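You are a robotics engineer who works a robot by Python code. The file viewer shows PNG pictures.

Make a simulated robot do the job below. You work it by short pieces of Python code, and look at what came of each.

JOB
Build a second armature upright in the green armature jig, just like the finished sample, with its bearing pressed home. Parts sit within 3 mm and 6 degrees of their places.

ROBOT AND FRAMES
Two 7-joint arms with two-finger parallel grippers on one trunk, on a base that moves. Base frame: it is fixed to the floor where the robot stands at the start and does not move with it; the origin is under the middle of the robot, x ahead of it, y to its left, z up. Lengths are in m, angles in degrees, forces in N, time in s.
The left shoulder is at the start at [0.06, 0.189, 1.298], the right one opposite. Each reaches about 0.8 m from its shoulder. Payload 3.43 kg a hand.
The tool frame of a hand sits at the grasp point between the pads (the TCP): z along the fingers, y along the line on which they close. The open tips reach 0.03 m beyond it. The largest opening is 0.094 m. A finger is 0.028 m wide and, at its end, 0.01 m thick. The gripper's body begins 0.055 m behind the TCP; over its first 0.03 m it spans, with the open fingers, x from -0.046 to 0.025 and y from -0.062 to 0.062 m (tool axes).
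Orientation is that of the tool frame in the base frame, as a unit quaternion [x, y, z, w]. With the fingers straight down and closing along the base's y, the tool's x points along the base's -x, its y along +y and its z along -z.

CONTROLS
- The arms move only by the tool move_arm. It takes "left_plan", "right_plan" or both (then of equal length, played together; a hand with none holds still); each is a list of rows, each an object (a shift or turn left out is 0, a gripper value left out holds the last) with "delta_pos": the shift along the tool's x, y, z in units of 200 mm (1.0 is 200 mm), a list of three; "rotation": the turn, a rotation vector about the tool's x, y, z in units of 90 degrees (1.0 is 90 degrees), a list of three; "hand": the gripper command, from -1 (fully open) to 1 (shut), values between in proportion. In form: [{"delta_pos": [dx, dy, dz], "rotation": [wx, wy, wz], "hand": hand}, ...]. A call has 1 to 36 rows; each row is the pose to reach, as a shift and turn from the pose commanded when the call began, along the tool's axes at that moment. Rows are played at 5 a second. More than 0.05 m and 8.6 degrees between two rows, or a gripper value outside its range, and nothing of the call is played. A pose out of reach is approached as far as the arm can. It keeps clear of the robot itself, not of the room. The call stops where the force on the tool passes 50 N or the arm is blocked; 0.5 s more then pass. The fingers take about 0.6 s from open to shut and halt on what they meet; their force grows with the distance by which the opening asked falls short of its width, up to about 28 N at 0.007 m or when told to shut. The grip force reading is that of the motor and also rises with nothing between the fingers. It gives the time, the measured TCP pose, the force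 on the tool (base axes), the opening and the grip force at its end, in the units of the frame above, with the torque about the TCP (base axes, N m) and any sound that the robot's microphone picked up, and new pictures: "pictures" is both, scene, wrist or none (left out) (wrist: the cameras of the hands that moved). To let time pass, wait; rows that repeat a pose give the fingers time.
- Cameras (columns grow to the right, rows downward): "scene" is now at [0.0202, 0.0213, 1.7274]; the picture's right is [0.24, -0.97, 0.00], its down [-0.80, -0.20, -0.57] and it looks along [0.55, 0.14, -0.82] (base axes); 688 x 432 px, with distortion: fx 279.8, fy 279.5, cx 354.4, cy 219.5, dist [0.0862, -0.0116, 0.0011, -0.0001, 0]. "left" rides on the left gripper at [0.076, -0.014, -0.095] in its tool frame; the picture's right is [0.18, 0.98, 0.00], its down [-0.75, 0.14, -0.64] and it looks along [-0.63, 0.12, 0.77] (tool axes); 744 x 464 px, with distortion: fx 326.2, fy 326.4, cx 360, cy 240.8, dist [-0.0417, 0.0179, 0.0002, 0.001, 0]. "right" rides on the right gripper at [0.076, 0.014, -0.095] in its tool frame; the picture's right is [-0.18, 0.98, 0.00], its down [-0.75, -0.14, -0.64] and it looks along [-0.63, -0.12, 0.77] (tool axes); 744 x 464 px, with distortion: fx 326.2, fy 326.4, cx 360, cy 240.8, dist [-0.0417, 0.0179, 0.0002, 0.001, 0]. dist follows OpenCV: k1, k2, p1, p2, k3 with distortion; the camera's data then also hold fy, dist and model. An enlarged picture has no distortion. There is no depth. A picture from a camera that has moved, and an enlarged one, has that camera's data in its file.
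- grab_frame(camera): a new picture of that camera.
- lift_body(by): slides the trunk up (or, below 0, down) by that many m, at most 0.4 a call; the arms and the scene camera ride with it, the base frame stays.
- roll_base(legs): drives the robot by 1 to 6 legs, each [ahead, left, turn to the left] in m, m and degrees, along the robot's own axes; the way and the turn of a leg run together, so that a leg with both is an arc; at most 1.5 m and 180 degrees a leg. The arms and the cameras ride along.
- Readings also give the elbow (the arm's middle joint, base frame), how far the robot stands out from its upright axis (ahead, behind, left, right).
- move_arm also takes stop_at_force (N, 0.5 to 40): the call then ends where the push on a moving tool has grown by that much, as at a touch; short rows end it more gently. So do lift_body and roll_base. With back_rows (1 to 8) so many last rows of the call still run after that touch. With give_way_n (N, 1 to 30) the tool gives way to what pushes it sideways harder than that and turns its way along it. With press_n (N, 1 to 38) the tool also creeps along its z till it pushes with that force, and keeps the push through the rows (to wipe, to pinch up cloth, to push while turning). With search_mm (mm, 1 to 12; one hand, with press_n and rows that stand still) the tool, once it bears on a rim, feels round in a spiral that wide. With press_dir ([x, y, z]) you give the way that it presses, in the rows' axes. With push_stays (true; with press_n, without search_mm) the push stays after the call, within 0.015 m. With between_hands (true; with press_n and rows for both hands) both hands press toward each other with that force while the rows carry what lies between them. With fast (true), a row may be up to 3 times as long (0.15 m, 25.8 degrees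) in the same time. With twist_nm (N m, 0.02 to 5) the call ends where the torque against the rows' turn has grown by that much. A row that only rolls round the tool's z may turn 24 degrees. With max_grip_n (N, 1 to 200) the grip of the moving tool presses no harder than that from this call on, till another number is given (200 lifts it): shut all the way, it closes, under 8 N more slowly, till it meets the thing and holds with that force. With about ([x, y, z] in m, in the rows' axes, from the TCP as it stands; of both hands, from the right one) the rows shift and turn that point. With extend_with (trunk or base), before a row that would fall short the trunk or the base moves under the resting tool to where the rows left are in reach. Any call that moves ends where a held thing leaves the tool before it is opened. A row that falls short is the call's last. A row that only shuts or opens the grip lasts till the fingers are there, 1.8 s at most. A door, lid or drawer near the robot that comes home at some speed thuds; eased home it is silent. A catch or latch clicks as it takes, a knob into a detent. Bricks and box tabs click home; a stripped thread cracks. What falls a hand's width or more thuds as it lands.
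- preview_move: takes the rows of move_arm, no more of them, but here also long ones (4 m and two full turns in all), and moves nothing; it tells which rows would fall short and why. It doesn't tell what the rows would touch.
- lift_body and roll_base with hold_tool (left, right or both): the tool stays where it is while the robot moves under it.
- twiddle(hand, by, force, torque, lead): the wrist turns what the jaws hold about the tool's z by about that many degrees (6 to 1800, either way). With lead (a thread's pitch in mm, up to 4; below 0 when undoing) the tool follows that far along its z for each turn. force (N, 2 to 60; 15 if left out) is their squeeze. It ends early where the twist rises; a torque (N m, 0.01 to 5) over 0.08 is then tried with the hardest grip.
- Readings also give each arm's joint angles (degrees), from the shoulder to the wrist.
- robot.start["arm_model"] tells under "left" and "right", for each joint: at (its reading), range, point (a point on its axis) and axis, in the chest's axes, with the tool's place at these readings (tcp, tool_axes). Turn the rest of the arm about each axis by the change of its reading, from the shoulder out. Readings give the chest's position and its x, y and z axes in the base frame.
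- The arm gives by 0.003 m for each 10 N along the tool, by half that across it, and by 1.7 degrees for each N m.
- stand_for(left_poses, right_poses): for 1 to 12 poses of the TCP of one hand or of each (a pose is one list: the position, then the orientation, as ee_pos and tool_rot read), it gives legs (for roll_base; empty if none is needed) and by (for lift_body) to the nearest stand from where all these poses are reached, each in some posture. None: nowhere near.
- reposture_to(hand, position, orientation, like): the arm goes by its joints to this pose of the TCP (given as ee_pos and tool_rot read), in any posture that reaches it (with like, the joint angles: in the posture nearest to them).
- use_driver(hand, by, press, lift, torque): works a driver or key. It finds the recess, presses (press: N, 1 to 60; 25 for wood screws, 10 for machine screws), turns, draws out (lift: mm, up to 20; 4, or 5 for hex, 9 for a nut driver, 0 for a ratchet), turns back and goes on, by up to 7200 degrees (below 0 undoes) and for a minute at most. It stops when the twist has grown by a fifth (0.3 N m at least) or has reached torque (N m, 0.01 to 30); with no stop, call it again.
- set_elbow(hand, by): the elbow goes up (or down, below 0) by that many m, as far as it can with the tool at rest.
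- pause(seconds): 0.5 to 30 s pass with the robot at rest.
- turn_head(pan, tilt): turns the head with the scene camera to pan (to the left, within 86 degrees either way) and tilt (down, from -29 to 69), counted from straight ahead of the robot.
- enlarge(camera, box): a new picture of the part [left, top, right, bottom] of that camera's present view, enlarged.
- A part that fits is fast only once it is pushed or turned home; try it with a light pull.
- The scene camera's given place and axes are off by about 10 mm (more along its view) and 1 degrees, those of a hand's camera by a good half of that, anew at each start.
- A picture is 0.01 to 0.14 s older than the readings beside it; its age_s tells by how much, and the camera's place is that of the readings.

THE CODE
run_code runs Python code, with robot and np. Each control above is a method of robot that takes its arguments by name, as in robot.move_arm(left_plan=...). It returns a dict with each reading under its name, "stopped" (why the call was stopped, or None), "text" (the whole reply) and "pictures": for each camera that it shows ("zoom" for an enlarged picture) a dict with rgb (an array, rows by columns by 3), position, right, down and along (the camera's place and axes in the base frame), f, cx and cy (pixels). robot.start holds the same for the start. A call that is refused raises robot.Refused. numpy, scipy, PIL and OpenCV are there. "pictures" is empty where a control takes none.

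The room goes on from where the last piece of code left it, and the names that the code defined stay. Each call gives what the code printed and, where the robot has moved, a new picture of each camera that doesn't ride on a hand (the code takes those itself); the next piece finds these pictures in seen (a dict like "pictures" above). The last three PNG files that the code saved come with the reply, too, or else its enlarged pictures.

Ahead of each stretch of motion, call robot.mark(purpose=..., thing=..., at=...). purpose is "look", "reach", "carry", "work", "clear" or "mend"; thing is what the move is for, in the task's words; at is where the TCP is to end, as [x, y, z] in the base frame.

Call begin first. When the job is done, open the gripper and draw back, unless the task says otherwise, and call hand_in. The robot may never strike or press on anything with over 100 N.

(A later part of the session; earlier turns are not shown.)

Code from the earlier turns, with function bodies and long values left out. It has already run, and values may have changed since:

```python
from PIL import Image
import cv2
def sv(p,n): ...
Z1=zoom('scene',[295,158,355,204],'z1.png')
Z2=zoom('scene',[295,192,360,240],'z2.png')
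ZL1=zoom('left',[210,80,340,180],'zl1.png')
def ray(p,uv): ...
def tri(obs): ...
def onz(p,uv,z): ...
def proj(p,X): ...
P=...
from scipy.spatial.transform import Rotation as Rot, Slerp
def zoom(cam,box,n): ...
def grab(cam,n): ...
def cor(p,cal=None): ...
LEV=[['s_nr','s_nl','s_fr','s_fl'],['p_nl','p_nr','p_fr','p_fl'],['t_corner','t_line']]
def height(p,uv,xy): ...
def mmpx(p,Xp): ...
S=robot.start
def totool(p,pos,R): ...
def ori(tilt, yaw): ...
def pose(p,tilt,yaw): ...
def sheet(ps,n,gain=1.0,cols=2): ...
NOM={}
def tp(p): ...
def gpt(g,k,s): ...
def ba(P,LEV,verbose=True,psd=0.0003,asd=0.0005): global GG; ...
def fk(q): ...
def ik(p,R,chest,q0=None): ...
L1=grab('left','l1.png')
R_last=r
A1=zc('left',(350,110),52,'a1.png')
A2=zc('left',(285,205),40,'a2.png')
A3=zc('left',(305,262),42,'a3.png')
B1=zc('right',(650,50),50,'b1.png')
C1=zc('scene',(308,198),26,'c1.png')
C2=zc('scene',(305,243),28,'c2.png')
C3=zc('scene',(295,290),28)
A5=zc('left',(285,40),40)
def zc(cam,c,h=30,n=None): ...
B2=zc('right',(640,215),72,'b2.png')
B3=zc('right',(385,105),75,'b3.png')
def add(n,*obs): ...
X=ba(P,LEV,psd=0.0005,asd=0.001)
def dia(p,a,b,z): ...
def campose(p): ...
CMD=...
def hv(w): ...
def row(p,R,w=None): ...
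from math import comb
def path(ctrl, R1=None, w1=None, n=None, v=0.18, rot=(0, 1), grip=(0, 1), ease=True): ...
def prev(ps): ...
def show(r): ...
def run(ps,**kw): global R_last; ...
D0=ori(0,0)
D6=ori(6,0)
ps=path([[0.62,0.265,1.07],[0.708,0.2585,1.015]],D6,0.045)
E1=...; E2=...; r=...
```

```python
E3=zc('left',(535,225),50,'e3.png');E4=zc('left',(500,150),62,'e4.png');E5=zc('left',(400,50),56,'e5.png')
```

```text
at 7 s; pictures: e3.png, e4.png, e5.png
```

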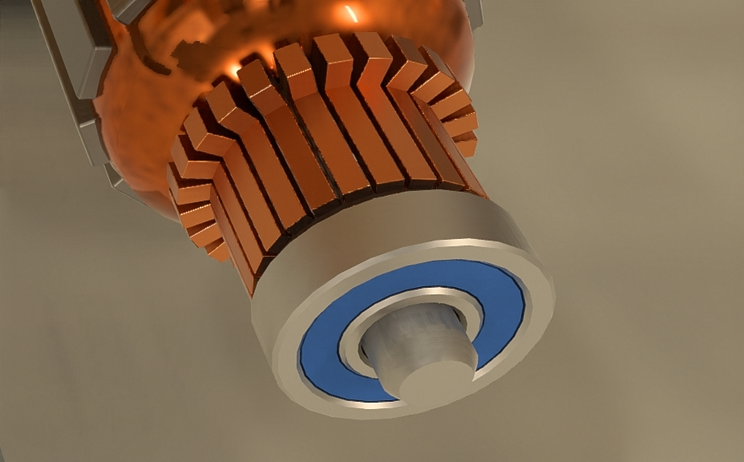

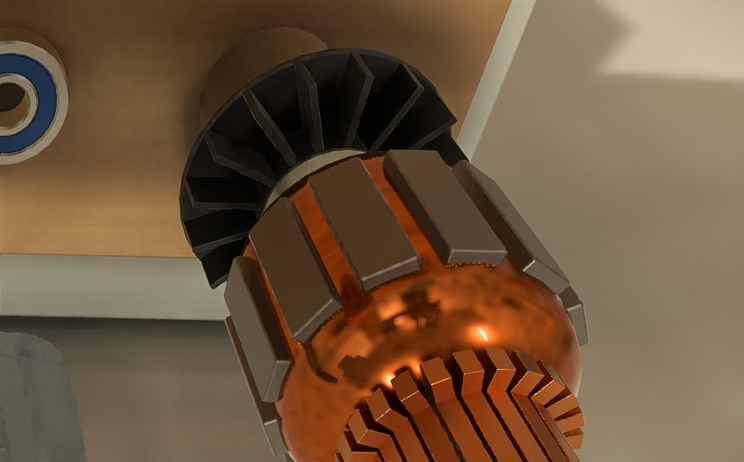

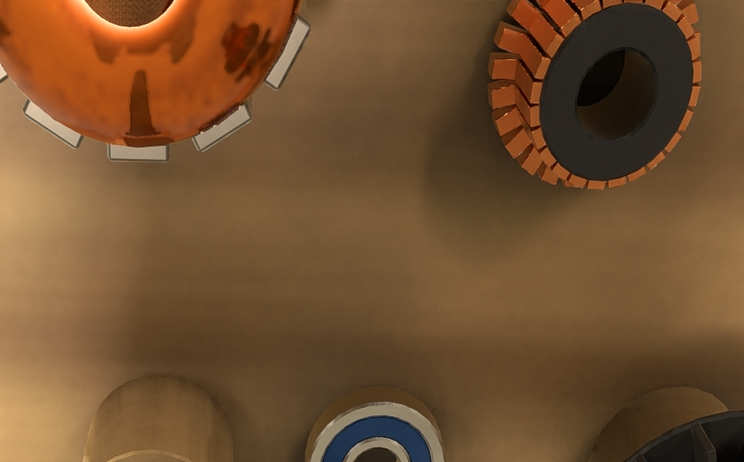

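```python
add('stop',(E1,(373,256)));add('collar',(E2,(328.5,218)));add('brg',(E2,(541.5,154)));add('b_screw2',(E2,(172,275)))
add('samtop',(E3,(436.5,383)));add('sambrg',(E3,(411,333)));add('com',(E5,(616,93.5)))
X=ba(P,LEV,psd=0.0005,asd=0.001)
st=X['stop']
def dia_ax(p,a,b,xy):
    q=cor(p);o,d1=ray(q,a);_,d2=ray(q,b)
    f=lambda d:np.cross(np.r_[d[:2]/np.linalg.norm(d[:2]),0],np.r_[np.array(xy)-o[:2],0])[2]
    return 1000*abs(f(d1)-f(d2)),1000*(f(d1)+f(d2))/2,height(q,(np.array(a)+b)/2,xy)[2]
print(dia_ax(E1,(330,235),(421,240),st[:2]),dia_ax(E1,(334,140),(435,145),st[:2]),dia_ax(E2,(268,410),(352,412),st[:2]),dia_ax(E2,(286,235),(366,237),st[:2]))
print('brg',dia(E2,(477,153),(606,153),X['brg'][2]),dia(E2,(517,154),(566,154),X['brg'][2]),'collar',dia(E2,(275,218),(382,218),X['collar'][2]),'tip',dia(E1,(339,256),(407,256),st[2]))
def cylz(p,uv,xy,r):
    o,d=ray(cor(p),uv);a=d[:2]@d[:2];m=o[:2]-np.array(xy);b=m@d[:2];c=m@m-r*r
    t=(-b-np.sqrt(max(b*b-a*c,0)))/a;return (o+t*d)[2]
print('step10',cylz(E1,(385,121),st[:2],.005),'step12',cylz(E2,(308,450),st[:2],.006))
print('core lam top',cylz(A2,(195,163),X['core'][:2],.027),'bot',cylz(A2,(238,70),X['core'][:2],.027))
```

```text
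cost 35.070681290668865 140 g [ 24.0772 -63.0964  39.1457  21.4697  -0.0143  13.6227  29.9358   0.3406] gres [ 0.3 -0.2 -0.4  0.1  0.2 -0.  -0.1  0.1  0.1 -0.1  0.   0.3 -0.5  0.
  0.3 -0.2  0.3  0.5 -0.   0.5  0.1 -0.4 -0.3  0.2 -0.4  0.3  0.1 -1.4
 -0.1 -0.1  0.3  0.7]
scene [ 0.2814  0.2419 -0.4572] [ 0.4355 -9.0854 17.7611] sd [0.2    0.1798 0.1092] [2.9669 3.2842 2.1373]
left [ 0.2488  0.4693 -0.3284] [ 7.5514  2.0036 -7.1617] sd [0.1243 0.0787 0.0396] [0.2565 0.6215 1.9911]
right [ 0.1266 -0.4718  0.5073] [ 7.9998 -4.5746  6.7484] sd [0.1171 0.0597 0.0378] [0.2111 0.572  1.8251]
jig [0.4294 0.2581 0.8659] [1.2 0.4 2. ] [3.0, 0.4, 0.8, 2.9, 0.9]
s_nr [0.4071 0.2194 0.8287] [1.2 0.4 2.1] [3.1, 0.3, 0.7, 0.2]
s_nl [0.3948 0.2863 0.8288] [1.2 0.4 2.1] [2.8, 0.8, 1.2, 0.4]
s_fr [0.464  0.2298 0.8287] [1.2 0.4 2.1] [2.5, 0.9, 0.2, 2.3, 0.3]
s_fl [0.4517 0.2967 0.8288] [1.2 0.4 2.1] [3.1, 0.7, 0.4, 5.3]
fan [0.5688 0.3112 0.8399] [1.3 0.5 2.1] [1.4, 1.3, 0.9, 1.8, 1.4, 0.9]
com [0.6548 0.3224 0.8507] [1.4 0.5 2.1] [0.9, 1.0, 2.0, 0.9, 0.7, 1.9]
t_corner [0.3413 0.3588 0.8171] [1.2 0.6 2.2] [1.9, 1.3, 1.9]
t_line [0.45  0.378 0.817] [1.3 0.7 2.2] [1.0, 0.4]
b_screw [0.4984 0.3691 0.8269] [1.3 0.5 2.2] [1.1, 0.7, 3.4, 0.9, 0.2]
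p_nl [0.4192 0.0967 0.8235] [1.2 0.4 2.2] [3.1, 0.5, 2.0]
p_nr [ 0.4408 -0.0212  0.8235] [1.3 0.6 2.2] [3.7, 0.7, 2.1]
p_fr [ 0.488  -0.0128  0.8235] [1.3 0.6 2.2] [2.9, 0.4, 1.3]
p_fl [0.4663 0.1056 0.8235] [1.3 0.5 2.2] [2.3, 0.8]
pin [0.4437 0.0971 0.9102] [1.2 0.4 2.1] [2.0, 0.7, 0.6]
wing [ 0.5876 -0.1545  0.8318] [3.8 2.  4.6] [0.8, 0.8]
core [0.6455 0.2415 0.9005] [1.4 0.4 2.1] [3.4, 0.4, 0.5, 0.7]
brg [0.7311 0.3046 0.8348] [1.6 0.6 2.3] [2.3, 1.1, 0.8, 1.2]
b_screw2 [0.7829 0.2241 0.8269] [1.8 0.6 2.2] [1.7, 0.4, 0.5, 0.6]
stop [0.7397 0.2589 0.9971] [2.5 0.5 2.7] [0.1, 1.3, 0.9]
samtop [0.7196 0.3667 0.9975] [1.8 1.3 2.2] [0.2, 0.7, 1.7]
sambrg [0.7198 0.3671 0.9897] [1.8 1.3 2.3] [0.6, 0.6, 1.6]
collar [0.7388 0.2587 0.8686] [1.6 0.5 2.3] [0.3, 0.7, 2.1, 0.8]
left [0.283  0.3162 1.1677] [ 0.55 -0.18  0.29  0.2  -0.23 -0.39]
left [0.4321 0.3163 1.1692] [-0.37  0.07 -0.67 -0.25  0.26  0.29]
left [0.6229 0.2436 1.1012] [ 0.12 -0.01  0.24  0.06 -0.06 -0.21]
right [0.2095 0.0394 1.2253] [ 0.19 -0.21 -0.01 -0.13 -0.05  0.  ]
right [0.3609 0.0394 1.1355] [-0.41  0.04  0.2   0.2   0.07  0.27]
scene [0.0202 0.0213 1.7274] [ 0.12 -0.02  0.04 -0.01 -0.05  0.03]
scene [0.1705 0.0213 1.6376] [-0.1   0.03 -0.07  0.01  0.03 -0.01]
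(np.float64(10.03942565562137), np.float64(-0.06822901324019622), np.float64(0.9944508711573761)) (np.float64(11.853656464724828), np.float64(-0.01104893272005662), np.float64(0.9791339332081862)) (np.float64(14.018149659790387), np.float64(-0.13450051964096835), np.float64(0.9354004475815547)) (np.float64(16.07624361795606), np.float64(0.16580191977208417), np.float64(0.8748269675988445))
brg 28.977602761253483 11.013451455736128 collar 22.025914772820432 tip 7.463617737187685
step10 0.9808166540866832 step12 0.9540555589272365
core lam top 0.8870944704830089 bot 0.85299156279452
at 7 s; pictures: none, as the robot has not moved
```

```python
g=[.738,.2590,.955]
ps=path([[0.736,0.259,0.995],g],D6,0.028,n=5)+[(g,D6,0.0),(g,D6,0.0)]
r=run(ps)
L3=grab('left','l3.png'); print(campose(L3)[0])
E6=zc('left',proj(cor(L3),[.739,.2588,.88])[0],60,'e6.png')
```

```text
t 8.7 stop None pos [0.7386, 0.2585, 0.9552] cmd [0.738 0.259 0.955] F [-0.3, -0.4, 0.0] T [-0.05, 0.01, -0.02] w 0.0133 g 27.7 q [7.8, 56.5, 10.2, 68.2, 1.3, 39.0, -8.7] chest [0.1521, 0.001, 1.2084]
  rot err [-0.01 -0.07  0.11]
  extra {'left_mean force': [0.12, -0.38, 0.23], 'right_mean force': [0.27, -0.06, -0.05], "left joints allow a turn about the tool's z of": [160.0, -180.0]}
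[0.7384 0.2594 0.9549]
at 9 s; pictures: scene, l3.png, e6.png
```

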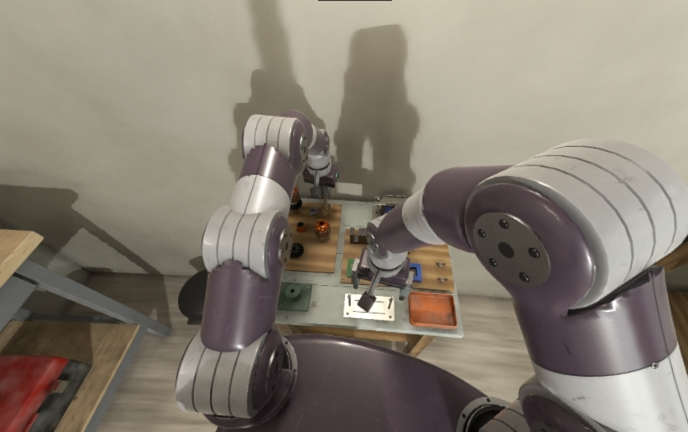

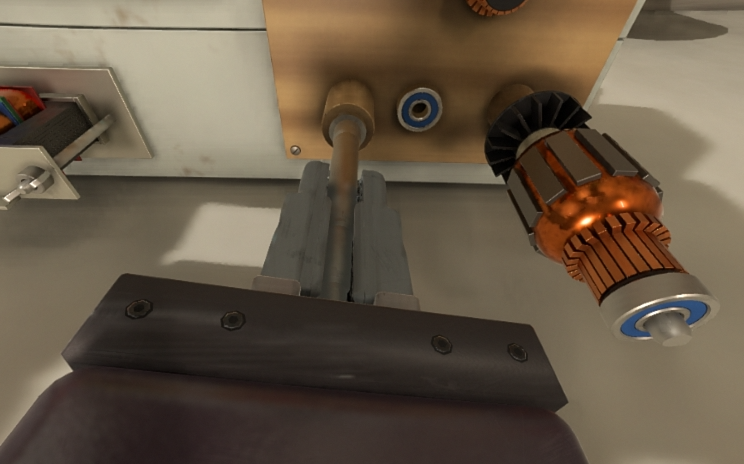

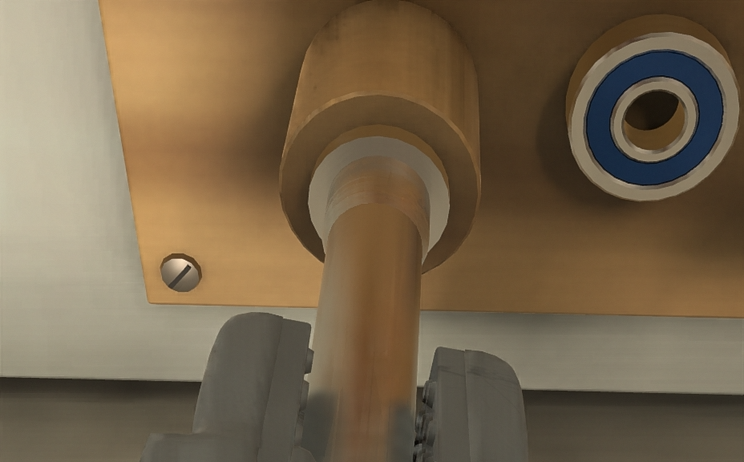

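```python
E7=zc('left',(655,305),55,'e7.png')
add('brg',(E6,(653.5,119)));add('b_screw2',(E6,(181,272.5)))
def rounded(pts,rad):
    pts=[np.array(p,float) for p in pts]; out=[pts[0]]
    for i in range(1,len(pts)-1):
        a,b,c=pts[i-1:i+2]; r=rad[i-1] if hasattr(rad,'__len__') else rad
        r1,r2=r if hasattr(r,'__len__') else (r,r)
        A=b+(a-b)/np.linalg.norm(a-b)*r1; C=b+(c-b)/np.linalg.norm(c-b)*r2
        out+=[(1-t)**2*A+2*t*(1-t)*b+t*t*C for t in np.linspace(0,1,30)]
    return np.array(out+[pts[-1]])
def way(pts,rad=0.02,R1=None,w1=None,n=None,v=0.16,rot=(0,1),grip=(0,1),start=None):
    p0,R0,w0=start or (CMD['p'],CMD['R'],CMD['w'])
    B=rounded([p0]+list(pts),rad); s=np.r_[0,np.cumsum(np.linalg.norm(np.diff(B,axis=0),axis=1)+1e-9)];Ln=s[-1]
    R1=R0 if R1 is None else R1
    rv=Rot.from_matrix(R0.T@R1).as_rotvec(); ang=np.degrees(np.linalg.norm(rv))
    if n is None: n=int(min(36,max(3,np.ceil(Ln/v*5)+1,np.ceil(ang/(rot[1]-rot[0])/5.2))))
    out=[]
    for i in range(1,n+1):
        a=i/n; a=3*a*a-2*a**3
        p=np.array([np.interp(a*Ln,s,B[:,j]) for j in range(3)])
        b=np.clip((a-rot[0])/(rot[1]-rot[0]),0,1); g=np.clip((a-grip[0])/(grip[1]-grip[0]),0,1)
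        out.append((p,R0@Rot.from_rotvec(rv*b).as_matrix(),None if w1 is None else w0+(w1-w0)*g))
    return out
ps=way([[.738,.259,1.015],[.695,.259,1.055],[.50,.2585,1.055],[.4285,.2583,1.03],[.4285,.2583,1.007]],[.015,.025,.04,.015],n=18)
for a in ps: print(a[0])
r=prev(ps)
if 'short' not in r['text']:
    robot.mark(purpose='carry',thing='shaft',at=[0.4285,0.2583,0.956])
    r=run(ps)
    L4=grab('left','l4.png'); print(campose(L4)[0])
    E8=zc('left',proj(cor(L4),[.4294,.2581,.875])[0],70,'e8.png')
```

```text
[0.738  0.259  0.9586]
[0.738  0.259  0.9689]
[0.738  0.259  0.9849]
[0.7375 0.259  1.006 ]
[0.7249 0.259  1.0272]
[0.7033 0.259  1.0457]
[0.674  0.2589 1.0549]
[0.6412 0.2589 1.055 ]
[0.6077 0.2588 1.055 ]
[0.5742 0.2587 1.055 ]
[0.5415 0.2586 1.055 ]
[0.5105 0.2585 1.0532]
[0.4824 0.2585 1.0479]
[0.4583 0.2584 1.0404]
[0.4386 0.2583 1.0332]
[0.4291 0.2583 1.0208]
[0.4285 0.2583 1.0106]
[0.4285 0.2583 1.007 ]
every row is in reach
t 12.8 stop None pos [0.4269, 0.2596, 1.0081] cmd [0.4285 0.2583 1.007 ] F [-0.2, 0.9, -1.8] T [0.02, 0.02, -0.03] w 0.0133 g 27.8 q [19.4, -1.6, 40.2, 130.5, 20.6, 5.7, -39.9] chest [0.1518, 0.0007, 1.2092]
  rot err [-0.11  0.16 -0.01]
  extra {"left joints allow a turn about the tool's z of": [140.0, -340.0]}
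[0.4276 0.2575 1.0064]
at 13 s; pictures: scene, e7.png, l4.png, e8.png
```

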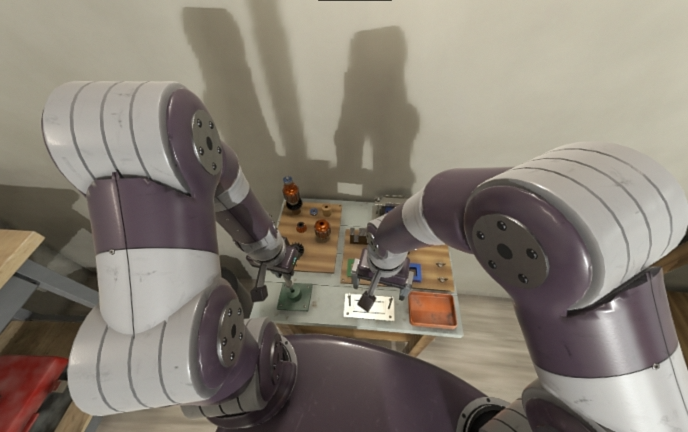

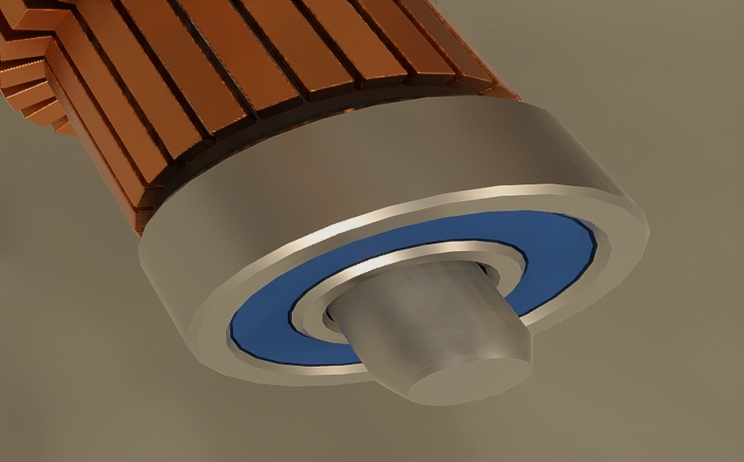

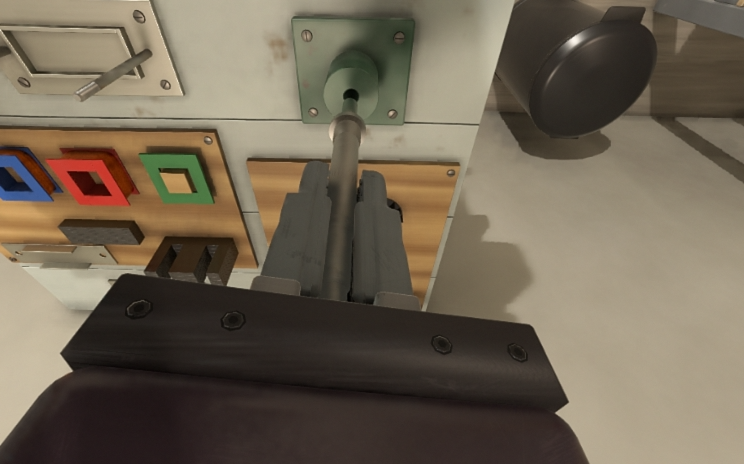

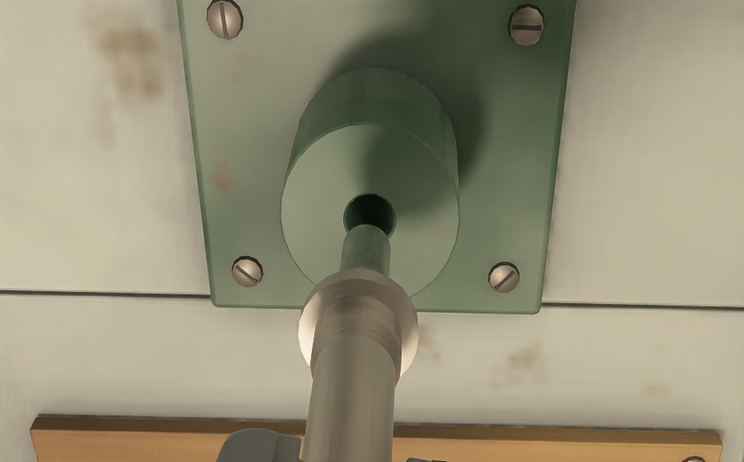

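```python
add('jig',(E8,(370,218)));add('s_nr',(E8,(225,19.5)));add('s_nl',(E8,(526,25)));add('s_fr',(E8,(247.5,271.5)));add('s_fl',(E8,(504,277)))
add('samtop',(E7,(468,382)));add('sambrg',(E7,(408,291)))
X=ba(P,LEV,verbose=False,psd=0.0005,asd=0.001)
for k in('jig','collar','stop','brg','fan','core','com','samtop','sambrg'): print(k,X[k])
def circ(c,r,n=72): 
    t=np.linspace(0,2*np.pi,n); return np.array(c)+r*np.stack([np.cos(t),np.sin(t),0*t],1)
def over(p,cs,n,gain=1.0):
    im=np.ascontiguousarray(np.clip(np.asarray(p['rgb'])*gain,0,255).astype(np.uint8))
    for c,r,col in cs:
        for uv in proj(cor(p),circ(c,r,40)): cv2.circle(im,tuple(int(round(k*16)) for k in uv),16,col,-1,cv2.LINE_AA,4)
    Image.fromarray(im).save(n)
# collar in the camera frame at the grasp, carried along
q3=cor(L3);q4=cor(L4)
Mm=lambda q:np.stack([q['right'],q['down'],q['along']],1)
c3=onz(cor(E6),(379,201),X['collar'][2]); print('collar at grasp',c3)
c4=q4['position']+Mm(q4)@Mm(q3).T@(c3-q3['position']); print('collar now',c4,'seen',onz(cor(E8),(358.5,333),c4[2]))
jg=onz(cor(E8),(370,218),X['jig'][2]); print('jig in this view',jg)
E9=zc('left',proj(cor(L4),[.4294,.2581,.885])[0],38); B5=zc('right',(700,40),40)
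cs=[(c4,.011,(255,0,0)),(c4-[0,0,.034],.005,(255,255,0)),(jg,.0055,(0,255,255))]
over(E9,cs,'e9.png',1.3);over(B5,cs,'b5.png')
C4=zc('scene',(293,285),23,'c4.png')
```

```text
cost 45.35574071466471 158 g [ 24.1759 -63.1994  39.2407  21.5227  -0.0382  13.648   29.8685   0.3919] gres [ 0.1 -0.2 -0.3  0.1  0.3 -0.  -0.2  0.   0.1 -0.2  0.   0.3 -0.5  0.1
  0.4 -0.1  0.3  0.4 -0.1  0.5  0.  -0.3 -0.4  0.3 -0.4  0.3  0.1 -1.5
 -0.1 -0.1  0.3  0.7]
scene [ 0.3683  0.1973 -0.4604] [ 1.2756 -8.1436 17.3804] sd [0.1907 0.1686 0.1023] [2.7984 3.1963 2.0711]
left [ 0.1662  0.5002 -0.3494] [ 7.4999  1.8498 -7.4401] sd [0.1101 0.0737 0.0376] [0.2473 0.5966 1.8516]
right [ 0.0416 -0.46    0.5135] [ 7.9806 -4.7166  6.5184] sd [0.1048 0.0576 0.0363] [0.2072 0.5571 1.7023]
jig [0.4296 0.2581 0.8659]
collar [0.7395 0.2589 0.8688]
stop [0.7403 0.259  0.9974]
brg [0.7317 0.3048 0.835 ]
fan [0.5692 0.3114 0.84  ]
core [0.646  0.2417 0.9007]
com [0.6554 0.3226 0.8509]
samtop [0.7198 0.3667 0.9982]
sambrg [0.7195 0.3667 0.9908]
collar at grasp [0.7397 0.2595 0.8688]
collar now [0.4288 0.2574 0.9203] seen [0.4287 0.2573 0.9203]
jig in this view [0.4296 0.2575 0.8659]
at 13 s; pictures: e9.png, b5.png, c4.png
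```

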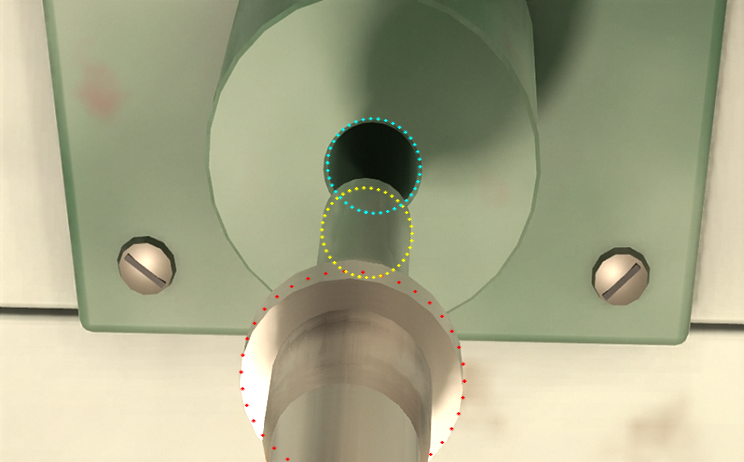

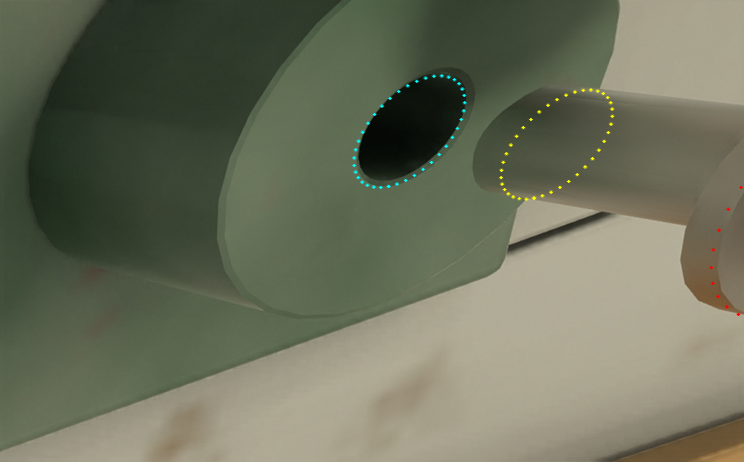

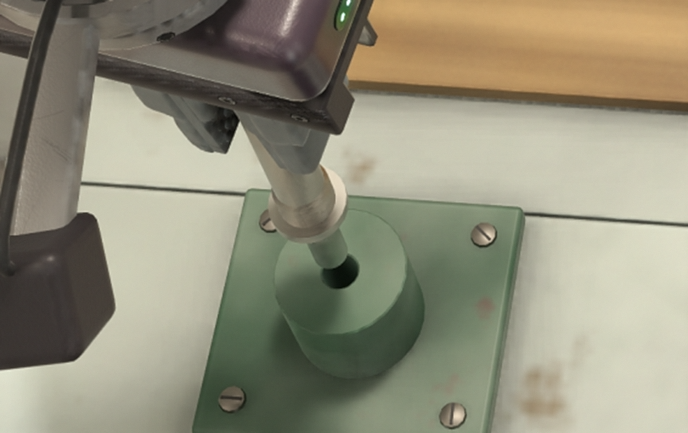

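```python
xy=CMD['p'][:2]+[.0007,.0002]
ps=[([xy[0],xy[1],z],D6,None) for z in(1.002,.997,.992,.987,.982,.977,.972,.967,.962,.958,.956,.954)]
r=run(ps,stop_at_force=6)
L5=grab('left','l5.png'); print(campose(L5)[0])
B6=zc('right',(700,40),40,'b6.png');C5=zc('scene',(293,285),23,'c5.png')
```

```text
t 15.9 stop stopped in row 12 (left hand): the force on the tool changed by as much as was asked; the commanded pose now lies on the row's line, as far along as the tool got pos [0.4274, 0.2599, 0.9575] cmd [0.4282 0.2589 0.9569] F [0.0, 0.5, -1.2] T [-0.01, -0.01, 0.02] w 0.0133 g 27.7 q [19.2, -7.6, 65.0, 113.5, 29.1, 3.9, -48.2] chest [0.1518, 0.0008, 1.2092]
  rot err [0. 0. 0.]
  extra {"left joints allow a turn about the tool's z of": [140.0, -350.0], 'stopped in row 12 (left hand)': "the force on the tool changed by as much as was asked; the commanded pose now lies on the row's line, as far along as the tool got"}
[0.4291 0.2579 0.9562]
at 16 s; pictures: scene, l5.png, b6.png, c5.png
```

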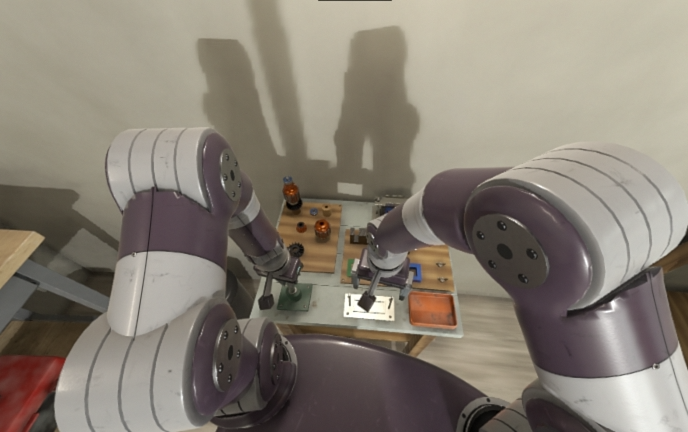

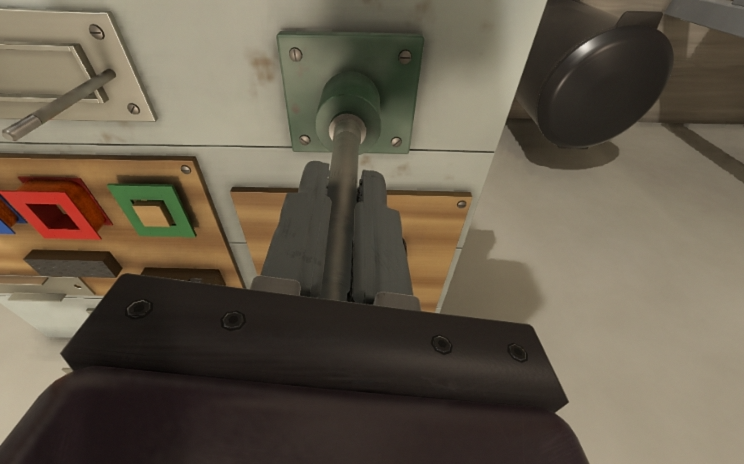

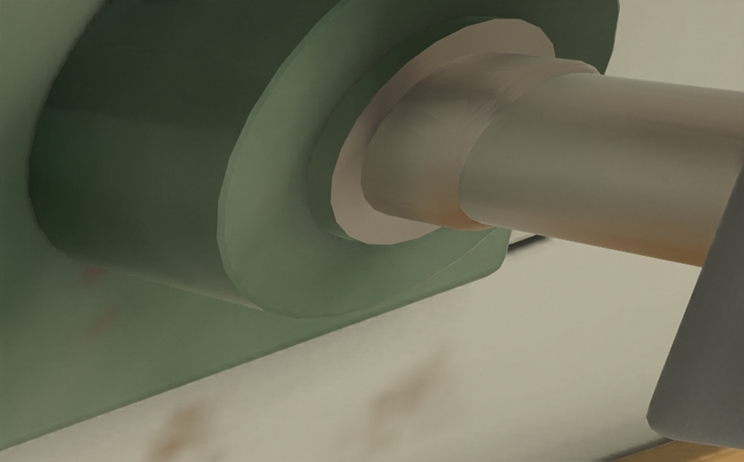

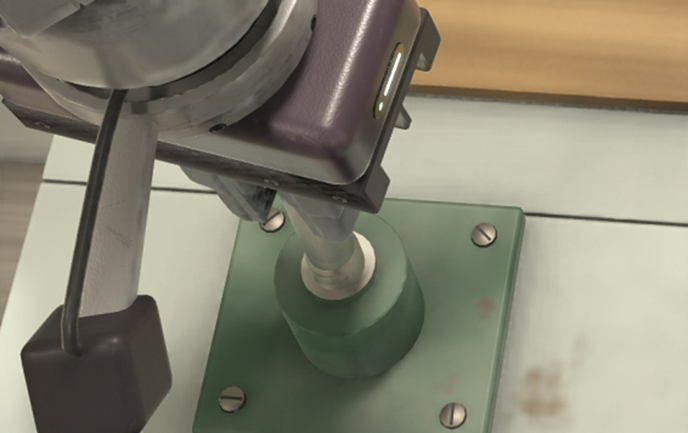

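```python
CMD['p']=np.array([.4292,.2581,.9563]);CMD['R']=D6;CMD['w']=0.0133
def boxpts(x,y,z,st=0.006):
    g=[np.linspace(a,b,max(2,int(np.ceil((b-a)/st))+1)) for a,b in(x,y,z)]
    G=np.stack(np.meshgrid(*g,indexing='ij'),-1); m=np.ones(G.shape[:3],bool); m[1:-1,1:-1,1:-1]=False; return G[m]
BODY=np.vstack([boxpts((-.046,.025),(-.062,.062),(-.115,-.055)),boxpts((-.04,.04),(-.04,.04),(-.2,-.115),.01)])
CAMB=np.vstack([boxpts((-.02,.02),(-.02,.02),(-.035,.004))@NOM['left'][1].T+NOM['left'][0],boxpts((.03,.09),(-.025,.0),(-.135,-.11))])
def fing(w): return np.vstack([boxpts((-.014,.014),(w/2,w/2+.01),(.0,.03),.003)*[1,s,1] for s in(1,-1)]+[boxpts((-.014,.014),(w/2,w/2+.02),(-.055,.005),.004)*[1,s,1] for s in(1,-1)])
OB={'shaft':(.4296,.258,.007,.87,.9985),'jig':(.4296,.258,.02,.82,.866),'sample':(.7197,.3667,.028,.82,.95),'sampletop':(.7197,.3667,.018,.82,.998),'holder':(.7395,.259,.0165,.82,.865),'core':(.646,.2417,.028,.82,.901),'com':(.6554,.3226,.018,.82,.851),'board':(.6,.3,.5,.7,.826),'pin':(.4437,.097,.004,.8,.911)}
def clear(ps,skip=()):
    res={};w=CMD['w'];prevp=None;seq=[]
    for p,R,ww in ps:
        w=w if ww is None else ww
        if prevp is not None:
            for t in(.33,.66): seq.append((prevp[0]*(1-t)+np.array(p)*t,prevp[1]@Rot.from_rotvec(t*Rot.from_matrix(prevp[1].T@R).as_rotvec()).as_matrix(),prevp[2]*(1-t)+w*t))
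        prevp=(np.array(p),R,w);seq.append(prevp)
    for i,(p,R,w) in enumerate(seq):
        for pn,pts in(('body',BODY),('cam',CAMB),('fing',fing(w))):
            Q=pts@R.T+p
            for k,(x,y,r,z0,z1) in OB.items():
                if k in skip: continue
                dr=np.hypot(Q[:,0]-x,Q[:,1]-y)-r;dz=Q[:,2]-z1
                d=np.where((dr>0)&(dz>0),np.hypot(dr,dz),np.maximum(dr,dz)).min()
                if d<res.get((pn,k),(1,))[0]: res[(pn,k)]=(d,i/3+1)
    print({k:(round(float(v[0])*1000),round(v[1],1)) for k,v in res.items() if v[0]<.03})
def tcp_for(xy,zc_,tilt,yaw,fwd=0.001):
    # TCP such that the finger's low corner is at height zc_ and the part's axis is fwd ahead of it
    R=ori(tilt,yaw);h=np.array([np.cos(np.radians(yaw)),np.sin(np.radians(yaw)),0])
    return np.array([xy[0],xy[1],zc_])-h*fwd-R@np.array([.014,0,.03])
JG=np.array([.4296,.2579])
for yaw in(-35,-50,-65):
    RF=ori(43,yaw);g=tcp_for(X['fan'],.8275,43,yaw)
    ps=[(CMD['p'],D6,.035)]+way([[.50,.262,.975],g+[0,0,.085],g+[0,0,.04]],[.025,.025],RF,.075,rot=(.2,.95),grip=(0,.4),start=(CMD['p'],D6,.035))
    rest=[(g,RF,None),(g+[0,0,.1],RF,.055),(g+[-.04,-.02,.19],RF,None),(tcp_for(JG,1.02,43,yaw),RF,None),(tcp_for(JG,.95,43,yaw),RF,None),(tcp_for(JG,.868,43,yaw),RF,None)]
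    print(yaw,len(ps)); clear(ps+rest); prev(ps+rest)
    for s in(1,-1): prev(ps+rest+[(rest[-1][0],RF@Rot.from_euler('z',30*s,degrees=True).as_matrix(),None)])
```

```text
-35 14
{('body', 'shaft'): (8, 20.0), ('cam', 'shaft'): (23, 7.7), ('cam', 'board'): (28, 15.0), ('fing', 'shaft'): (10, 1.0), ('fing', 'jig'): (8, 20.0), ('fing', 'com'): (28, 15.0), ('fing', 'board'): (2, 15.0)}
left hand would fall short: row 20 (row 20: joint 3, 7 at its end (1 is at the shoulder); short by 0.032 m and 1.0 degrees; another posture of the arm reaches the last pose; with extend_with the robot looks for a place from which the rows are in reach)
left hand would fall short: row 20, 21 (row 20: joint 3, 7 at its end (1 is at the shoulder); short by 0.032 m and 1.0 degrees; another posture of the arm reaches the last pose; with extend_with the robot looks for a place from which the rows are in reach)
left hand would fall short: row 20 (row 20: joint 3, 7 at its end (1 is at the shoulder); short by 0.032 m and 1.0 degrees; another posture of the arm reaches the last pose; with extend_with the robot looks for a place from which the rows are in reach)
-50 17
{('body', 'shaft'): (8, 23.0), ('cam', 'board'): (28, 18.0), ('fing', 'shaft'): (10, 1.0), ('fing', 'jig'): (8, 23.0), ('fing', 'com'): (20, 18.0), ('fing', 'board'): (2, 18.0)}
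every row is in reach
left hand would fall short: row 24 (row 24: joint 3, 7 at its end (1 is at the shoulder); short by 0.001 m and 29.0 degrees; another posture of the arm reaches the last pose; with extend_with the robot looks for a place from which the rows are in reach)
every row is in reach
-65 20
{('body', 'shaft'): (8, 26.0), ('cam', 'board'): (28, 21.0), ('fing', 'shaft'): (10, 1.0), ('fing', 'jig'): (8, 26.0), ('fing', 'com'): (18, 21.0), ('fing', 'board'): (2, 21.0)}
every row is in reach
left hand would fall short: row 27 (row 27: joint 3, 7 at its end (1 is at the shoulder); short by 0.001 m and 22.0 degrees; another posture of the arm reaches the last pose; with extend_with the robot looks for a place from which the rows are in reach)
every row is in reach
at 16 s; pictures: scene
```

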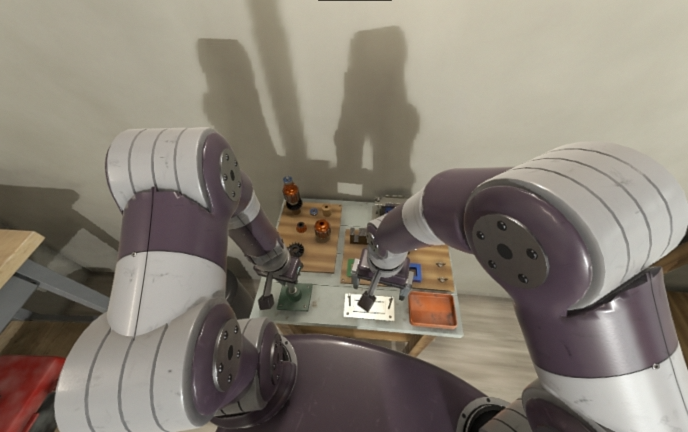

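```python
def ang(p,uv,c,z):
    d=onz(cor(p),uv,z)[:2]-np.array(c)[:2]; return np.degrees(np.arctan2(d[1],d[0])),np.hypot(*d)*1000
sm=X['sambrg']
print('fan',[(round(ang(A1,uv,X['fan'],.84)[0]%22.5,1),round(ang(A1,uv,X['fan'],.84)[1],1)) for uv in[(144,323),(145,365),(162,405),(194,436),(233,455),(275,459),(315,446),(347,420),(365,385),(367,342)]])
print('sfan',[(round(ang(A3,uv,sm,.8828)[0]%22.5,1),round(ang(A3,uv,sm,.8828)[1],1)) for uv in[(496,280),(501,247),(526,220),(565,203),(613,198),(661,205),(700,225),(726,253),(733,286),(506,311)]])
print('core',[(round(ang(A2,uv,X['core'],.887)[0]%30,1),round(ang(A2,uv,X['core'],.887)[1],1)) for uv in[(195,163),(255,210),(283,266),(127,145)]],[(round(ang(E5,uv,X['core'],.887)[0]%30,1),round(ang(E5,uv,X['core'],.887)[1],1)) for uv in[(138,161),(226,136),(293,56),(50,131)]])
print('score',[(round(ang(E4,uv,sm,.944)[0]%30,1),round(ang(E4,uv,sm,.944)[1],1)) for uv in[(389,268),(479,252),(550,270),(318,313)]])
print('com',[(round(ang(E5,uv,X['com'],.851)[0]%15,1),round(ang(E5,uv,X['com'],.851)[0],1),round(ang(E5,uv,X['com'],.851)[1],1)) for uv in[(585,185),(606,185),(626,179),(645,168),(536,104),(537,126),(543,147)]])
print('scom',[(round(ang(E7,uv,sm,.980)[0]%15,1),round(ang(E7,uv,sm,.980)[0],1),round(ang(E7,uv,sm,.980)[1],1)) for uv in[(209,130),(253,108),(303,91),(358,79),(412,73)]])
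```

```text
fan [(np.float64(14.7), np.float64(27.2)), (np.float64(14.5), np.float64(26.8)), (np.float64(15.3), np.float64(26.6)), (np.float64(16.7), np.float64(26.1)), (np.float64(18.0), np.float64(26.3)), (np.float64(18.8), np.float64(26.7)), (np.float64(20.1), np.float64(26.8)), (np.float64(20.8), np.float64(27.4)), (np.float64(19.9), np.float64(27.9)), (np.float64(19.9), np.float64(28.1))]
sfan [(np.float64(6.0), np.float64(26.7)), (np.float64(6.1), np.float64(28.0)), (np.float64(7.3), np.float64(28.4)), (np.float64(8.8), np.float64(28.3)), (np.float64(9.1), np.float64(28.1)), (np.float64(9.5), np.float64(28.4)), (np.float64(10.3), np.float64(28.5)), (np.float64(11.4), np.float64(28.7)), (np.float64(12.0), np.float64(28.3)), (np.float64(6.2), np.float64(26.1))]
core [(np.float64(10.6), np.float64(27.0)), (np.float64(11.6), np.float64(26.2)), (np.float64(13.3), np.float64(25.6)), (np.float64(6.1), np.float64(27.0))] [(np.float64(10.6), np.float64(26.1)), (np.float64(10.3), np.float64(26.1)), (np.float64(10.5), np.float64(25.7)), (np.float64(11.0), np.float64(25.8))]
score [(np.float64(11.4), np.float64(27.6)), (np.float64(13.5), np.float64(26.8)), (np.float64(16.3), np.float64(26.2)), (np.float64(6.6), np.float64(27.4))]
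com [(np.float64(14.3), np.float64(-0.7), np.float64(13.3)), (np.float64(0.1), np.float64(15.1), np.float64(13.0)), (np.float64(0.2), np.float64(30.2), np.float64(12.7)), (np.float64(0.3), np.float64(45.3), np.float64(12.5)), (np.float64(1.0), np.float64(-74.0), np.float64(13.4)), (np.float64(14.9), np.float64(-60.1), np.float64(13.3)), (np.float64(14.7), np.float64(-45.3), np.float64(13.2))]
scom [(np.float64(3.2), np.float64(-101.8), np.float64(13.8)), (np.float64(3.8), np.float64(-116.2), np.float64(13.7)), (np.float64(4.4), np.float64(-130.6), np.float64(13.4)), (np.float64(3.7), np.float64(-146.3), np.float64(13.1)), (np.float64(2.4), np.float64(-162.6), np.float64(13.0))]
at 16 s; pictures: none, as the robot has not moved
```

```python
RF=ori(43,-65);gF=tcp_for(X['fan'],.8275,43,-65)
ps=[(CMD['p'],D6,.04)]
robot.mark(purpose='clear',thing='shaft',at=[float(v) for v in CMD['p']])
r=run(ps)
ps=way([[.50,.262,.975],gF+[0,0,.08],gF+[0,0,.03]],[.025,.025],RF,.075,rot=(.2,.95),grip=(0,.4))
clear(ps)
robot.mark(purpose='reach',thing='fan',at=[float(v) for v in gF])
r=run(ps)
L6=grab('left','l6.png'); print(campose(L6)[0])
H1=zc('left',proj(cor(L6),X['fan'])[0],65); over(H1,[(X['fan'],.0085,(255,0,0)),(X['fan']-[0,0,.014],.0275,(255,255,0))],'h1.png',1.3)
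C6=zc('scene',(283,275),36,'c6.png')
```

```text
t 16.4 stop None pos [0.4274, 0.2598, 0.9577] cmd [0.4292 0.2581 0.9563] F [1.0, 0.4, -0.2] T [-0.01, -0.02, -0.01] w 0.0405 g 0.0 q [19.2, -7.5, 64.8, 113.6, 29.1, 4.0, -48.2] chest [0.1519, 0.0007, 1.2092]
  rot err [-0.01  0.16  0.11]
  extra {'left_mean force': [-0.14, 0.04, -0.16], 'right_mean force': [0.45, 0.29, -0.11], "left joints allow a turn about the tool's z of": [140.0, -350.0]}
{('body', 'shaft'): (13, 1.0), ('fing', 'shaft'): (13, 1.0), ('fing', 'com'): (26, 19.0)}
t 20.7 stop None pos [0.5656, 0.3223, 0.8898] cmd [0.5645 0.3215 0.889 ] F [0.4, 0.5, 0.3] T [0.01, -0.02, 0.01] w 0.0735 g 0.2 q [41.4, 36.8, 65.4, 52.2, 53.4, 54.8, -149.7] chest [0.1523, -0.0, 1.2098]
  rot err [-0.16 -0.17  0.08]
  extra {"left joints allow a turn about the tool's z of": [20.0, -330.0]}
[0.564  0.3215 0.8885]
at 21 s; pictures: scene, l6.png, h1.png, c6.png
```

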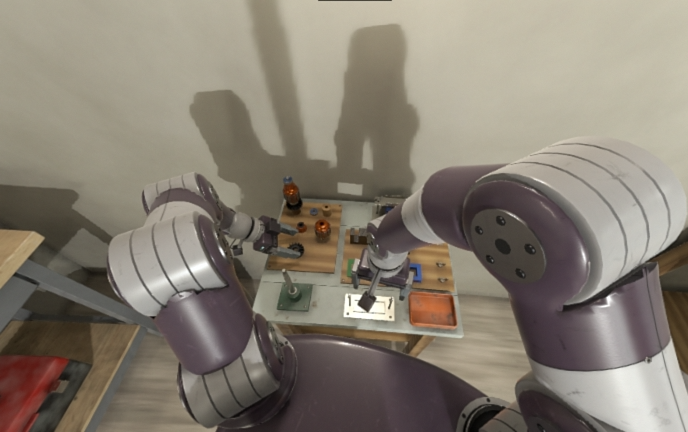

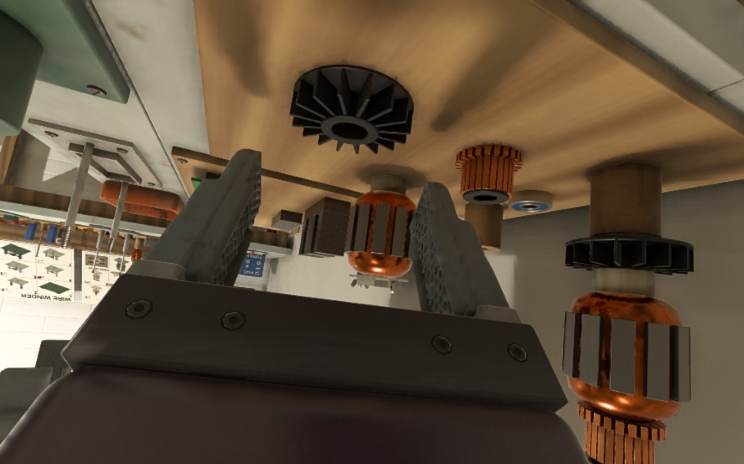

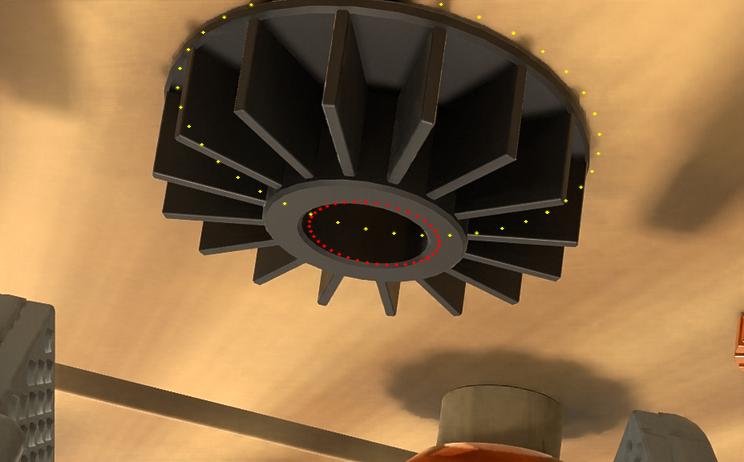

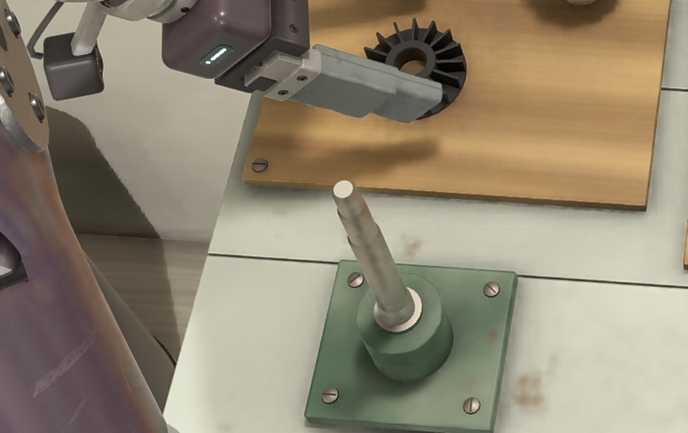

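```python
H2=zc('left',(505,195),48,'h2.png');H3=zc('left',(120,130),62,'h3.png');H4=zc('left',(625,310),150,'h4.png')
```

```text
at 21 s; pictures: h2.png, h3.png, h4.png
```

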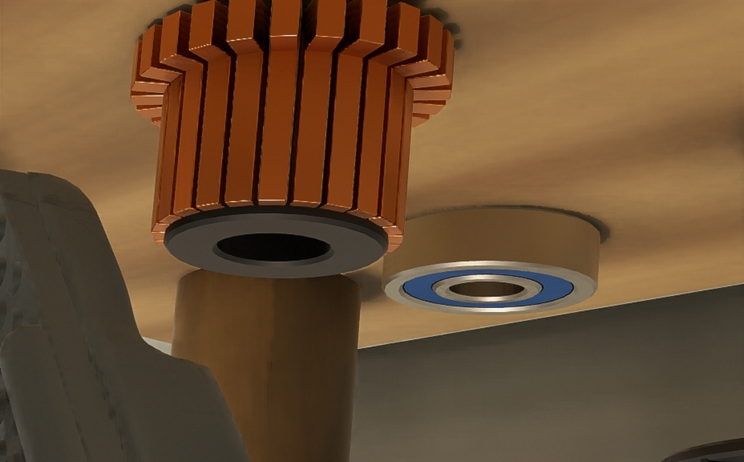

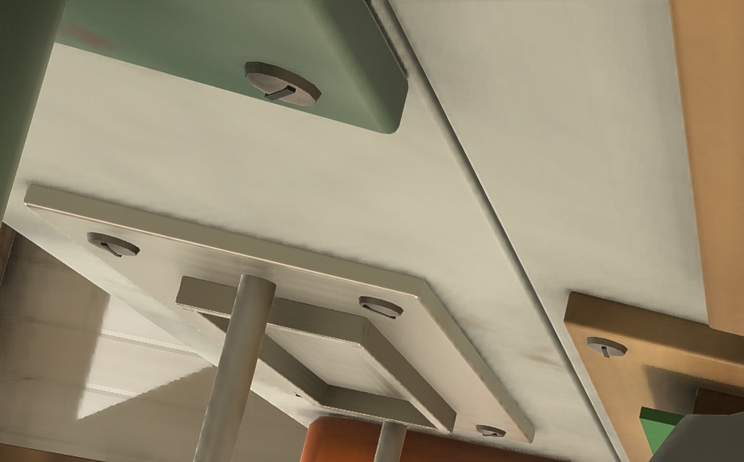

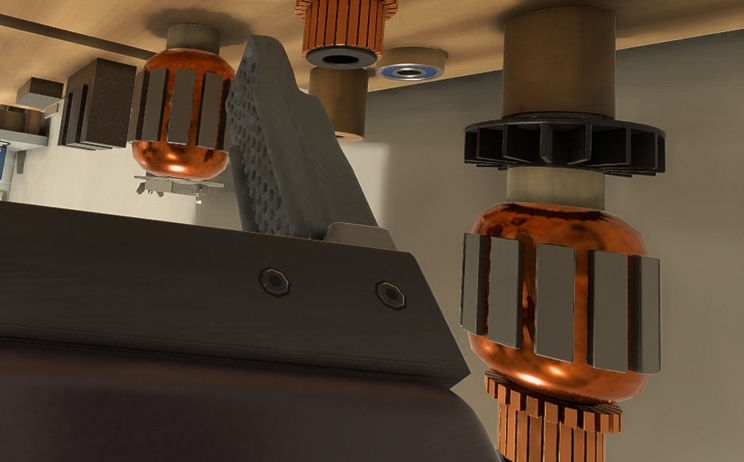

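```python
add('fan',(H1,(364.5,234)));add('com',(H2,(274,247.5)));add('brg',(H2,(486,290)));add('s_fr',(H3,(281,89)));add('p_nl',(H3,(112.5,247)));add('p_fl',(H3,(380,310)));add('p_fr',(H3,(490,432)))
X=ba(P,LEV,verbose=True,psd=0.0005,asd=0.001)
print('shaft tip from scene',onz(cor(C6),(343.5,189),X['jig'][2]+.1327),'screws',onz(cor(C6),(491.5,289.5),X['s_fr'][2]),onz(cor(C6),(330,396.5),X['s_fr'][2]))
print('fan here',onz(cor(H1),(364.5,234),X['fan'][2]),height(cor(H1),(364.5,234),X['fan'][:2]))
```

```text
cost 53.3480033230331 172 g [ 24.2693 -64.2944  39.5502  21.692    0.002   13.7603  29.7387   0.8267] gres [ 0.3 -0.3 -0.4  0.1  0.2  0.  -0.1  0.1  0.2 -0.2 -0.   0.2 -0.6  0.1
  0.5 -0.   0.3  0.6 -0.1  0.6 -0.  -0.3 -0.4  0.3 -0.3  0.2  0.1 -1.5
 -0.2 -0.2  0.3  0.6]
scene [ 0.2358  0.1769 -0.4416] [ 1.6037 -9.9746 15.6164] sd [0.1759 0.1668 0.1014] [2.7501 3.026  1.6555]
left [ 0.3129  0.4758 -0.3235] [ 7.6307  2.515  -8.9042] sd [0.079 0.066 0.035] [0.2213 0.4549 0.6526]
right [ 0.1603 -0.4935  0.502 ] [ 8.1307 -4.179   5.1631] sd [0.0855 0.0545 0.035 ] [0.183  0.463  0.6269]
jig [0.4285 0.258  0.867 ] [0.5 0.3 0.7] [2.8, 0.9, 0.6, 5.0, 1.1, 2.6]
s_nr [0.4063 0.2194 0.8299] [0.5 0.3 0.7] [2.0, 0.9, 0.9, 0.4, 2.0]
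s_nl [0.394  0.2862 0.8299] [0.5 0.4 0.7] [1.8, 1.5, 1.5, 0.4, 3.3]
s_fr [0.4632 0.2297 0.8299] [0.5 0.3 0.6] [2.0, 1.5, 0.3, 3.0, 0.4, 1.8, 1.2]
s_fl [0.4509 0.2966 0.8299] [0.5 0.3 0.7] [2.6, 0.8, 0.4, 7.2, 3.1]
fan [0.5682 0.3113 0.8404] [0.5 0.4 0.6] [1.8, 2.1, 0.5, 2.4, 2.5, 1.2, 3.4]
com [0.6542 0.3224 0.8516] [0.5 0.4 0.6] [0.8, 0.8, 2.3, 1.7, 1.0, 1.9, 4.2]
t_corner [0.3405 0.3588 0.8181] [0.6 0.5 1. ] [1.4, 2.3, 1.8]
t_line [0.4493 0.378  0.818 ] [0.7 0.6 1. ] [0.7, 0.9]
b_screw [0.4976 0.3692 0.8278] [0.5 0.5 0.9] [1.2, 1.0, 4.3, 1.1, 0.3]
p_nl [0.4184 0.0965 0.8249] [0.5 0.3 0.7] [2.1, 1.0, 2.2, 1.1]
p_nr [ 0.4399 -0.0213  0.8249] [0.5 0.5 0.7] [2.7, 0.7, 1.8]
p_fr [ 0.4871 -0.0129  0.8249] [0.5 0.5 0.7] [2.2, 0.7, 1.0, 0.8]
p_fl [0.4656 0.1054 0.825 ] [0.5 0.4 0.7] [1.1, 1.3, 0.2]
pin [0.4429 0.097  0.9115] [0.5 0.3 0.7] [1.2, 1.3, 1.2]
wing [ 0.5871 -0.1549  0.8327] [3.5 1.8 4. ] [1.1, 0.9]
core [0.645  0.2415 0.9015] [0.6 0.4 0.7] [4.1, 1.3, 0.5, 0.8]
brg [0.7305 0.3046 0.8359] [0.5 0.4 0.7] [3.1, 1.1, 0.9, 1.1, 6.3, 3.3]
b_screw2 [0.7825 0.2241 0.8278] [0.8 0.4 0.9] [2.7, 0.7, 0.7, 1.3, 5.9]
stop [0.7396 0.2588 0.9982] [2.  0.4 2. ] [0.3, 1.8, 2.1]
samtop [0.7189 0.3664 0.9993] [0.7 0.8 0.9] [0.3, 1.3, 3.5, 12.3]
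sambrg [0.7185 0.3663 0.9919] [0.7 0.8 0.9] [0.8, 0.7, 2.5, 11.3]
collar [0.7384 0.2587 0.8695] [0.8 0.4 1.1] [0.3, 0.5, 2.8, 1.3]
left [0.283  0.3162 1.1677] [ 0.49 -0.13  0.07  0.21 -0.17 -0.27]
left [0.3422 0.2435 1.0931] [ 0.11  0.47  0.17  0.43  0.13 -0.29]
left [0.4321 0.3163 1.1692] [-0.56  0.26 -0.85 -0.23  0.33  0.47]
left [0.4999 0.4245 0.9058] [ 0.06 -0.24  0.45  0.25  0.38 -0.25]
left [0.6229 0.2436 1.1012] [-0.1   0.1   0.37 -0.05  0.25  0.  ]
left [0.6528 0.245  1.0414] [ 0.37 -0.5  -0.52 -0.3  -0.83 -0.22]
right [0.2095 0.0394 1.2253] [ 0.1  -0.42 -0.26 -0.26  0.    0.07]
right [0.3609 0.0394 1.1355] [-0.49 -0.23 -0.04 -0.    0.02  0.39]
scene [0.0202 0.0213 1.7274] [ 0.14  0.01  0.07  0.01 -0.06  0.  ]
scene [0.1705 0.0213 1.6376] [-0.13  0.   -0.09 -0.    0.03  0.01]
shaft tip from scene [0.4302 0.2585 0.9997] screws [0.4632 0.2295 0.8299] [0.3934 0.286  0.8299]
fan here [0.5676 0.3118 0.8404] [0.568  0.3112 0.8401]
at 21 s; pictures: none, as the robot has not moved
```

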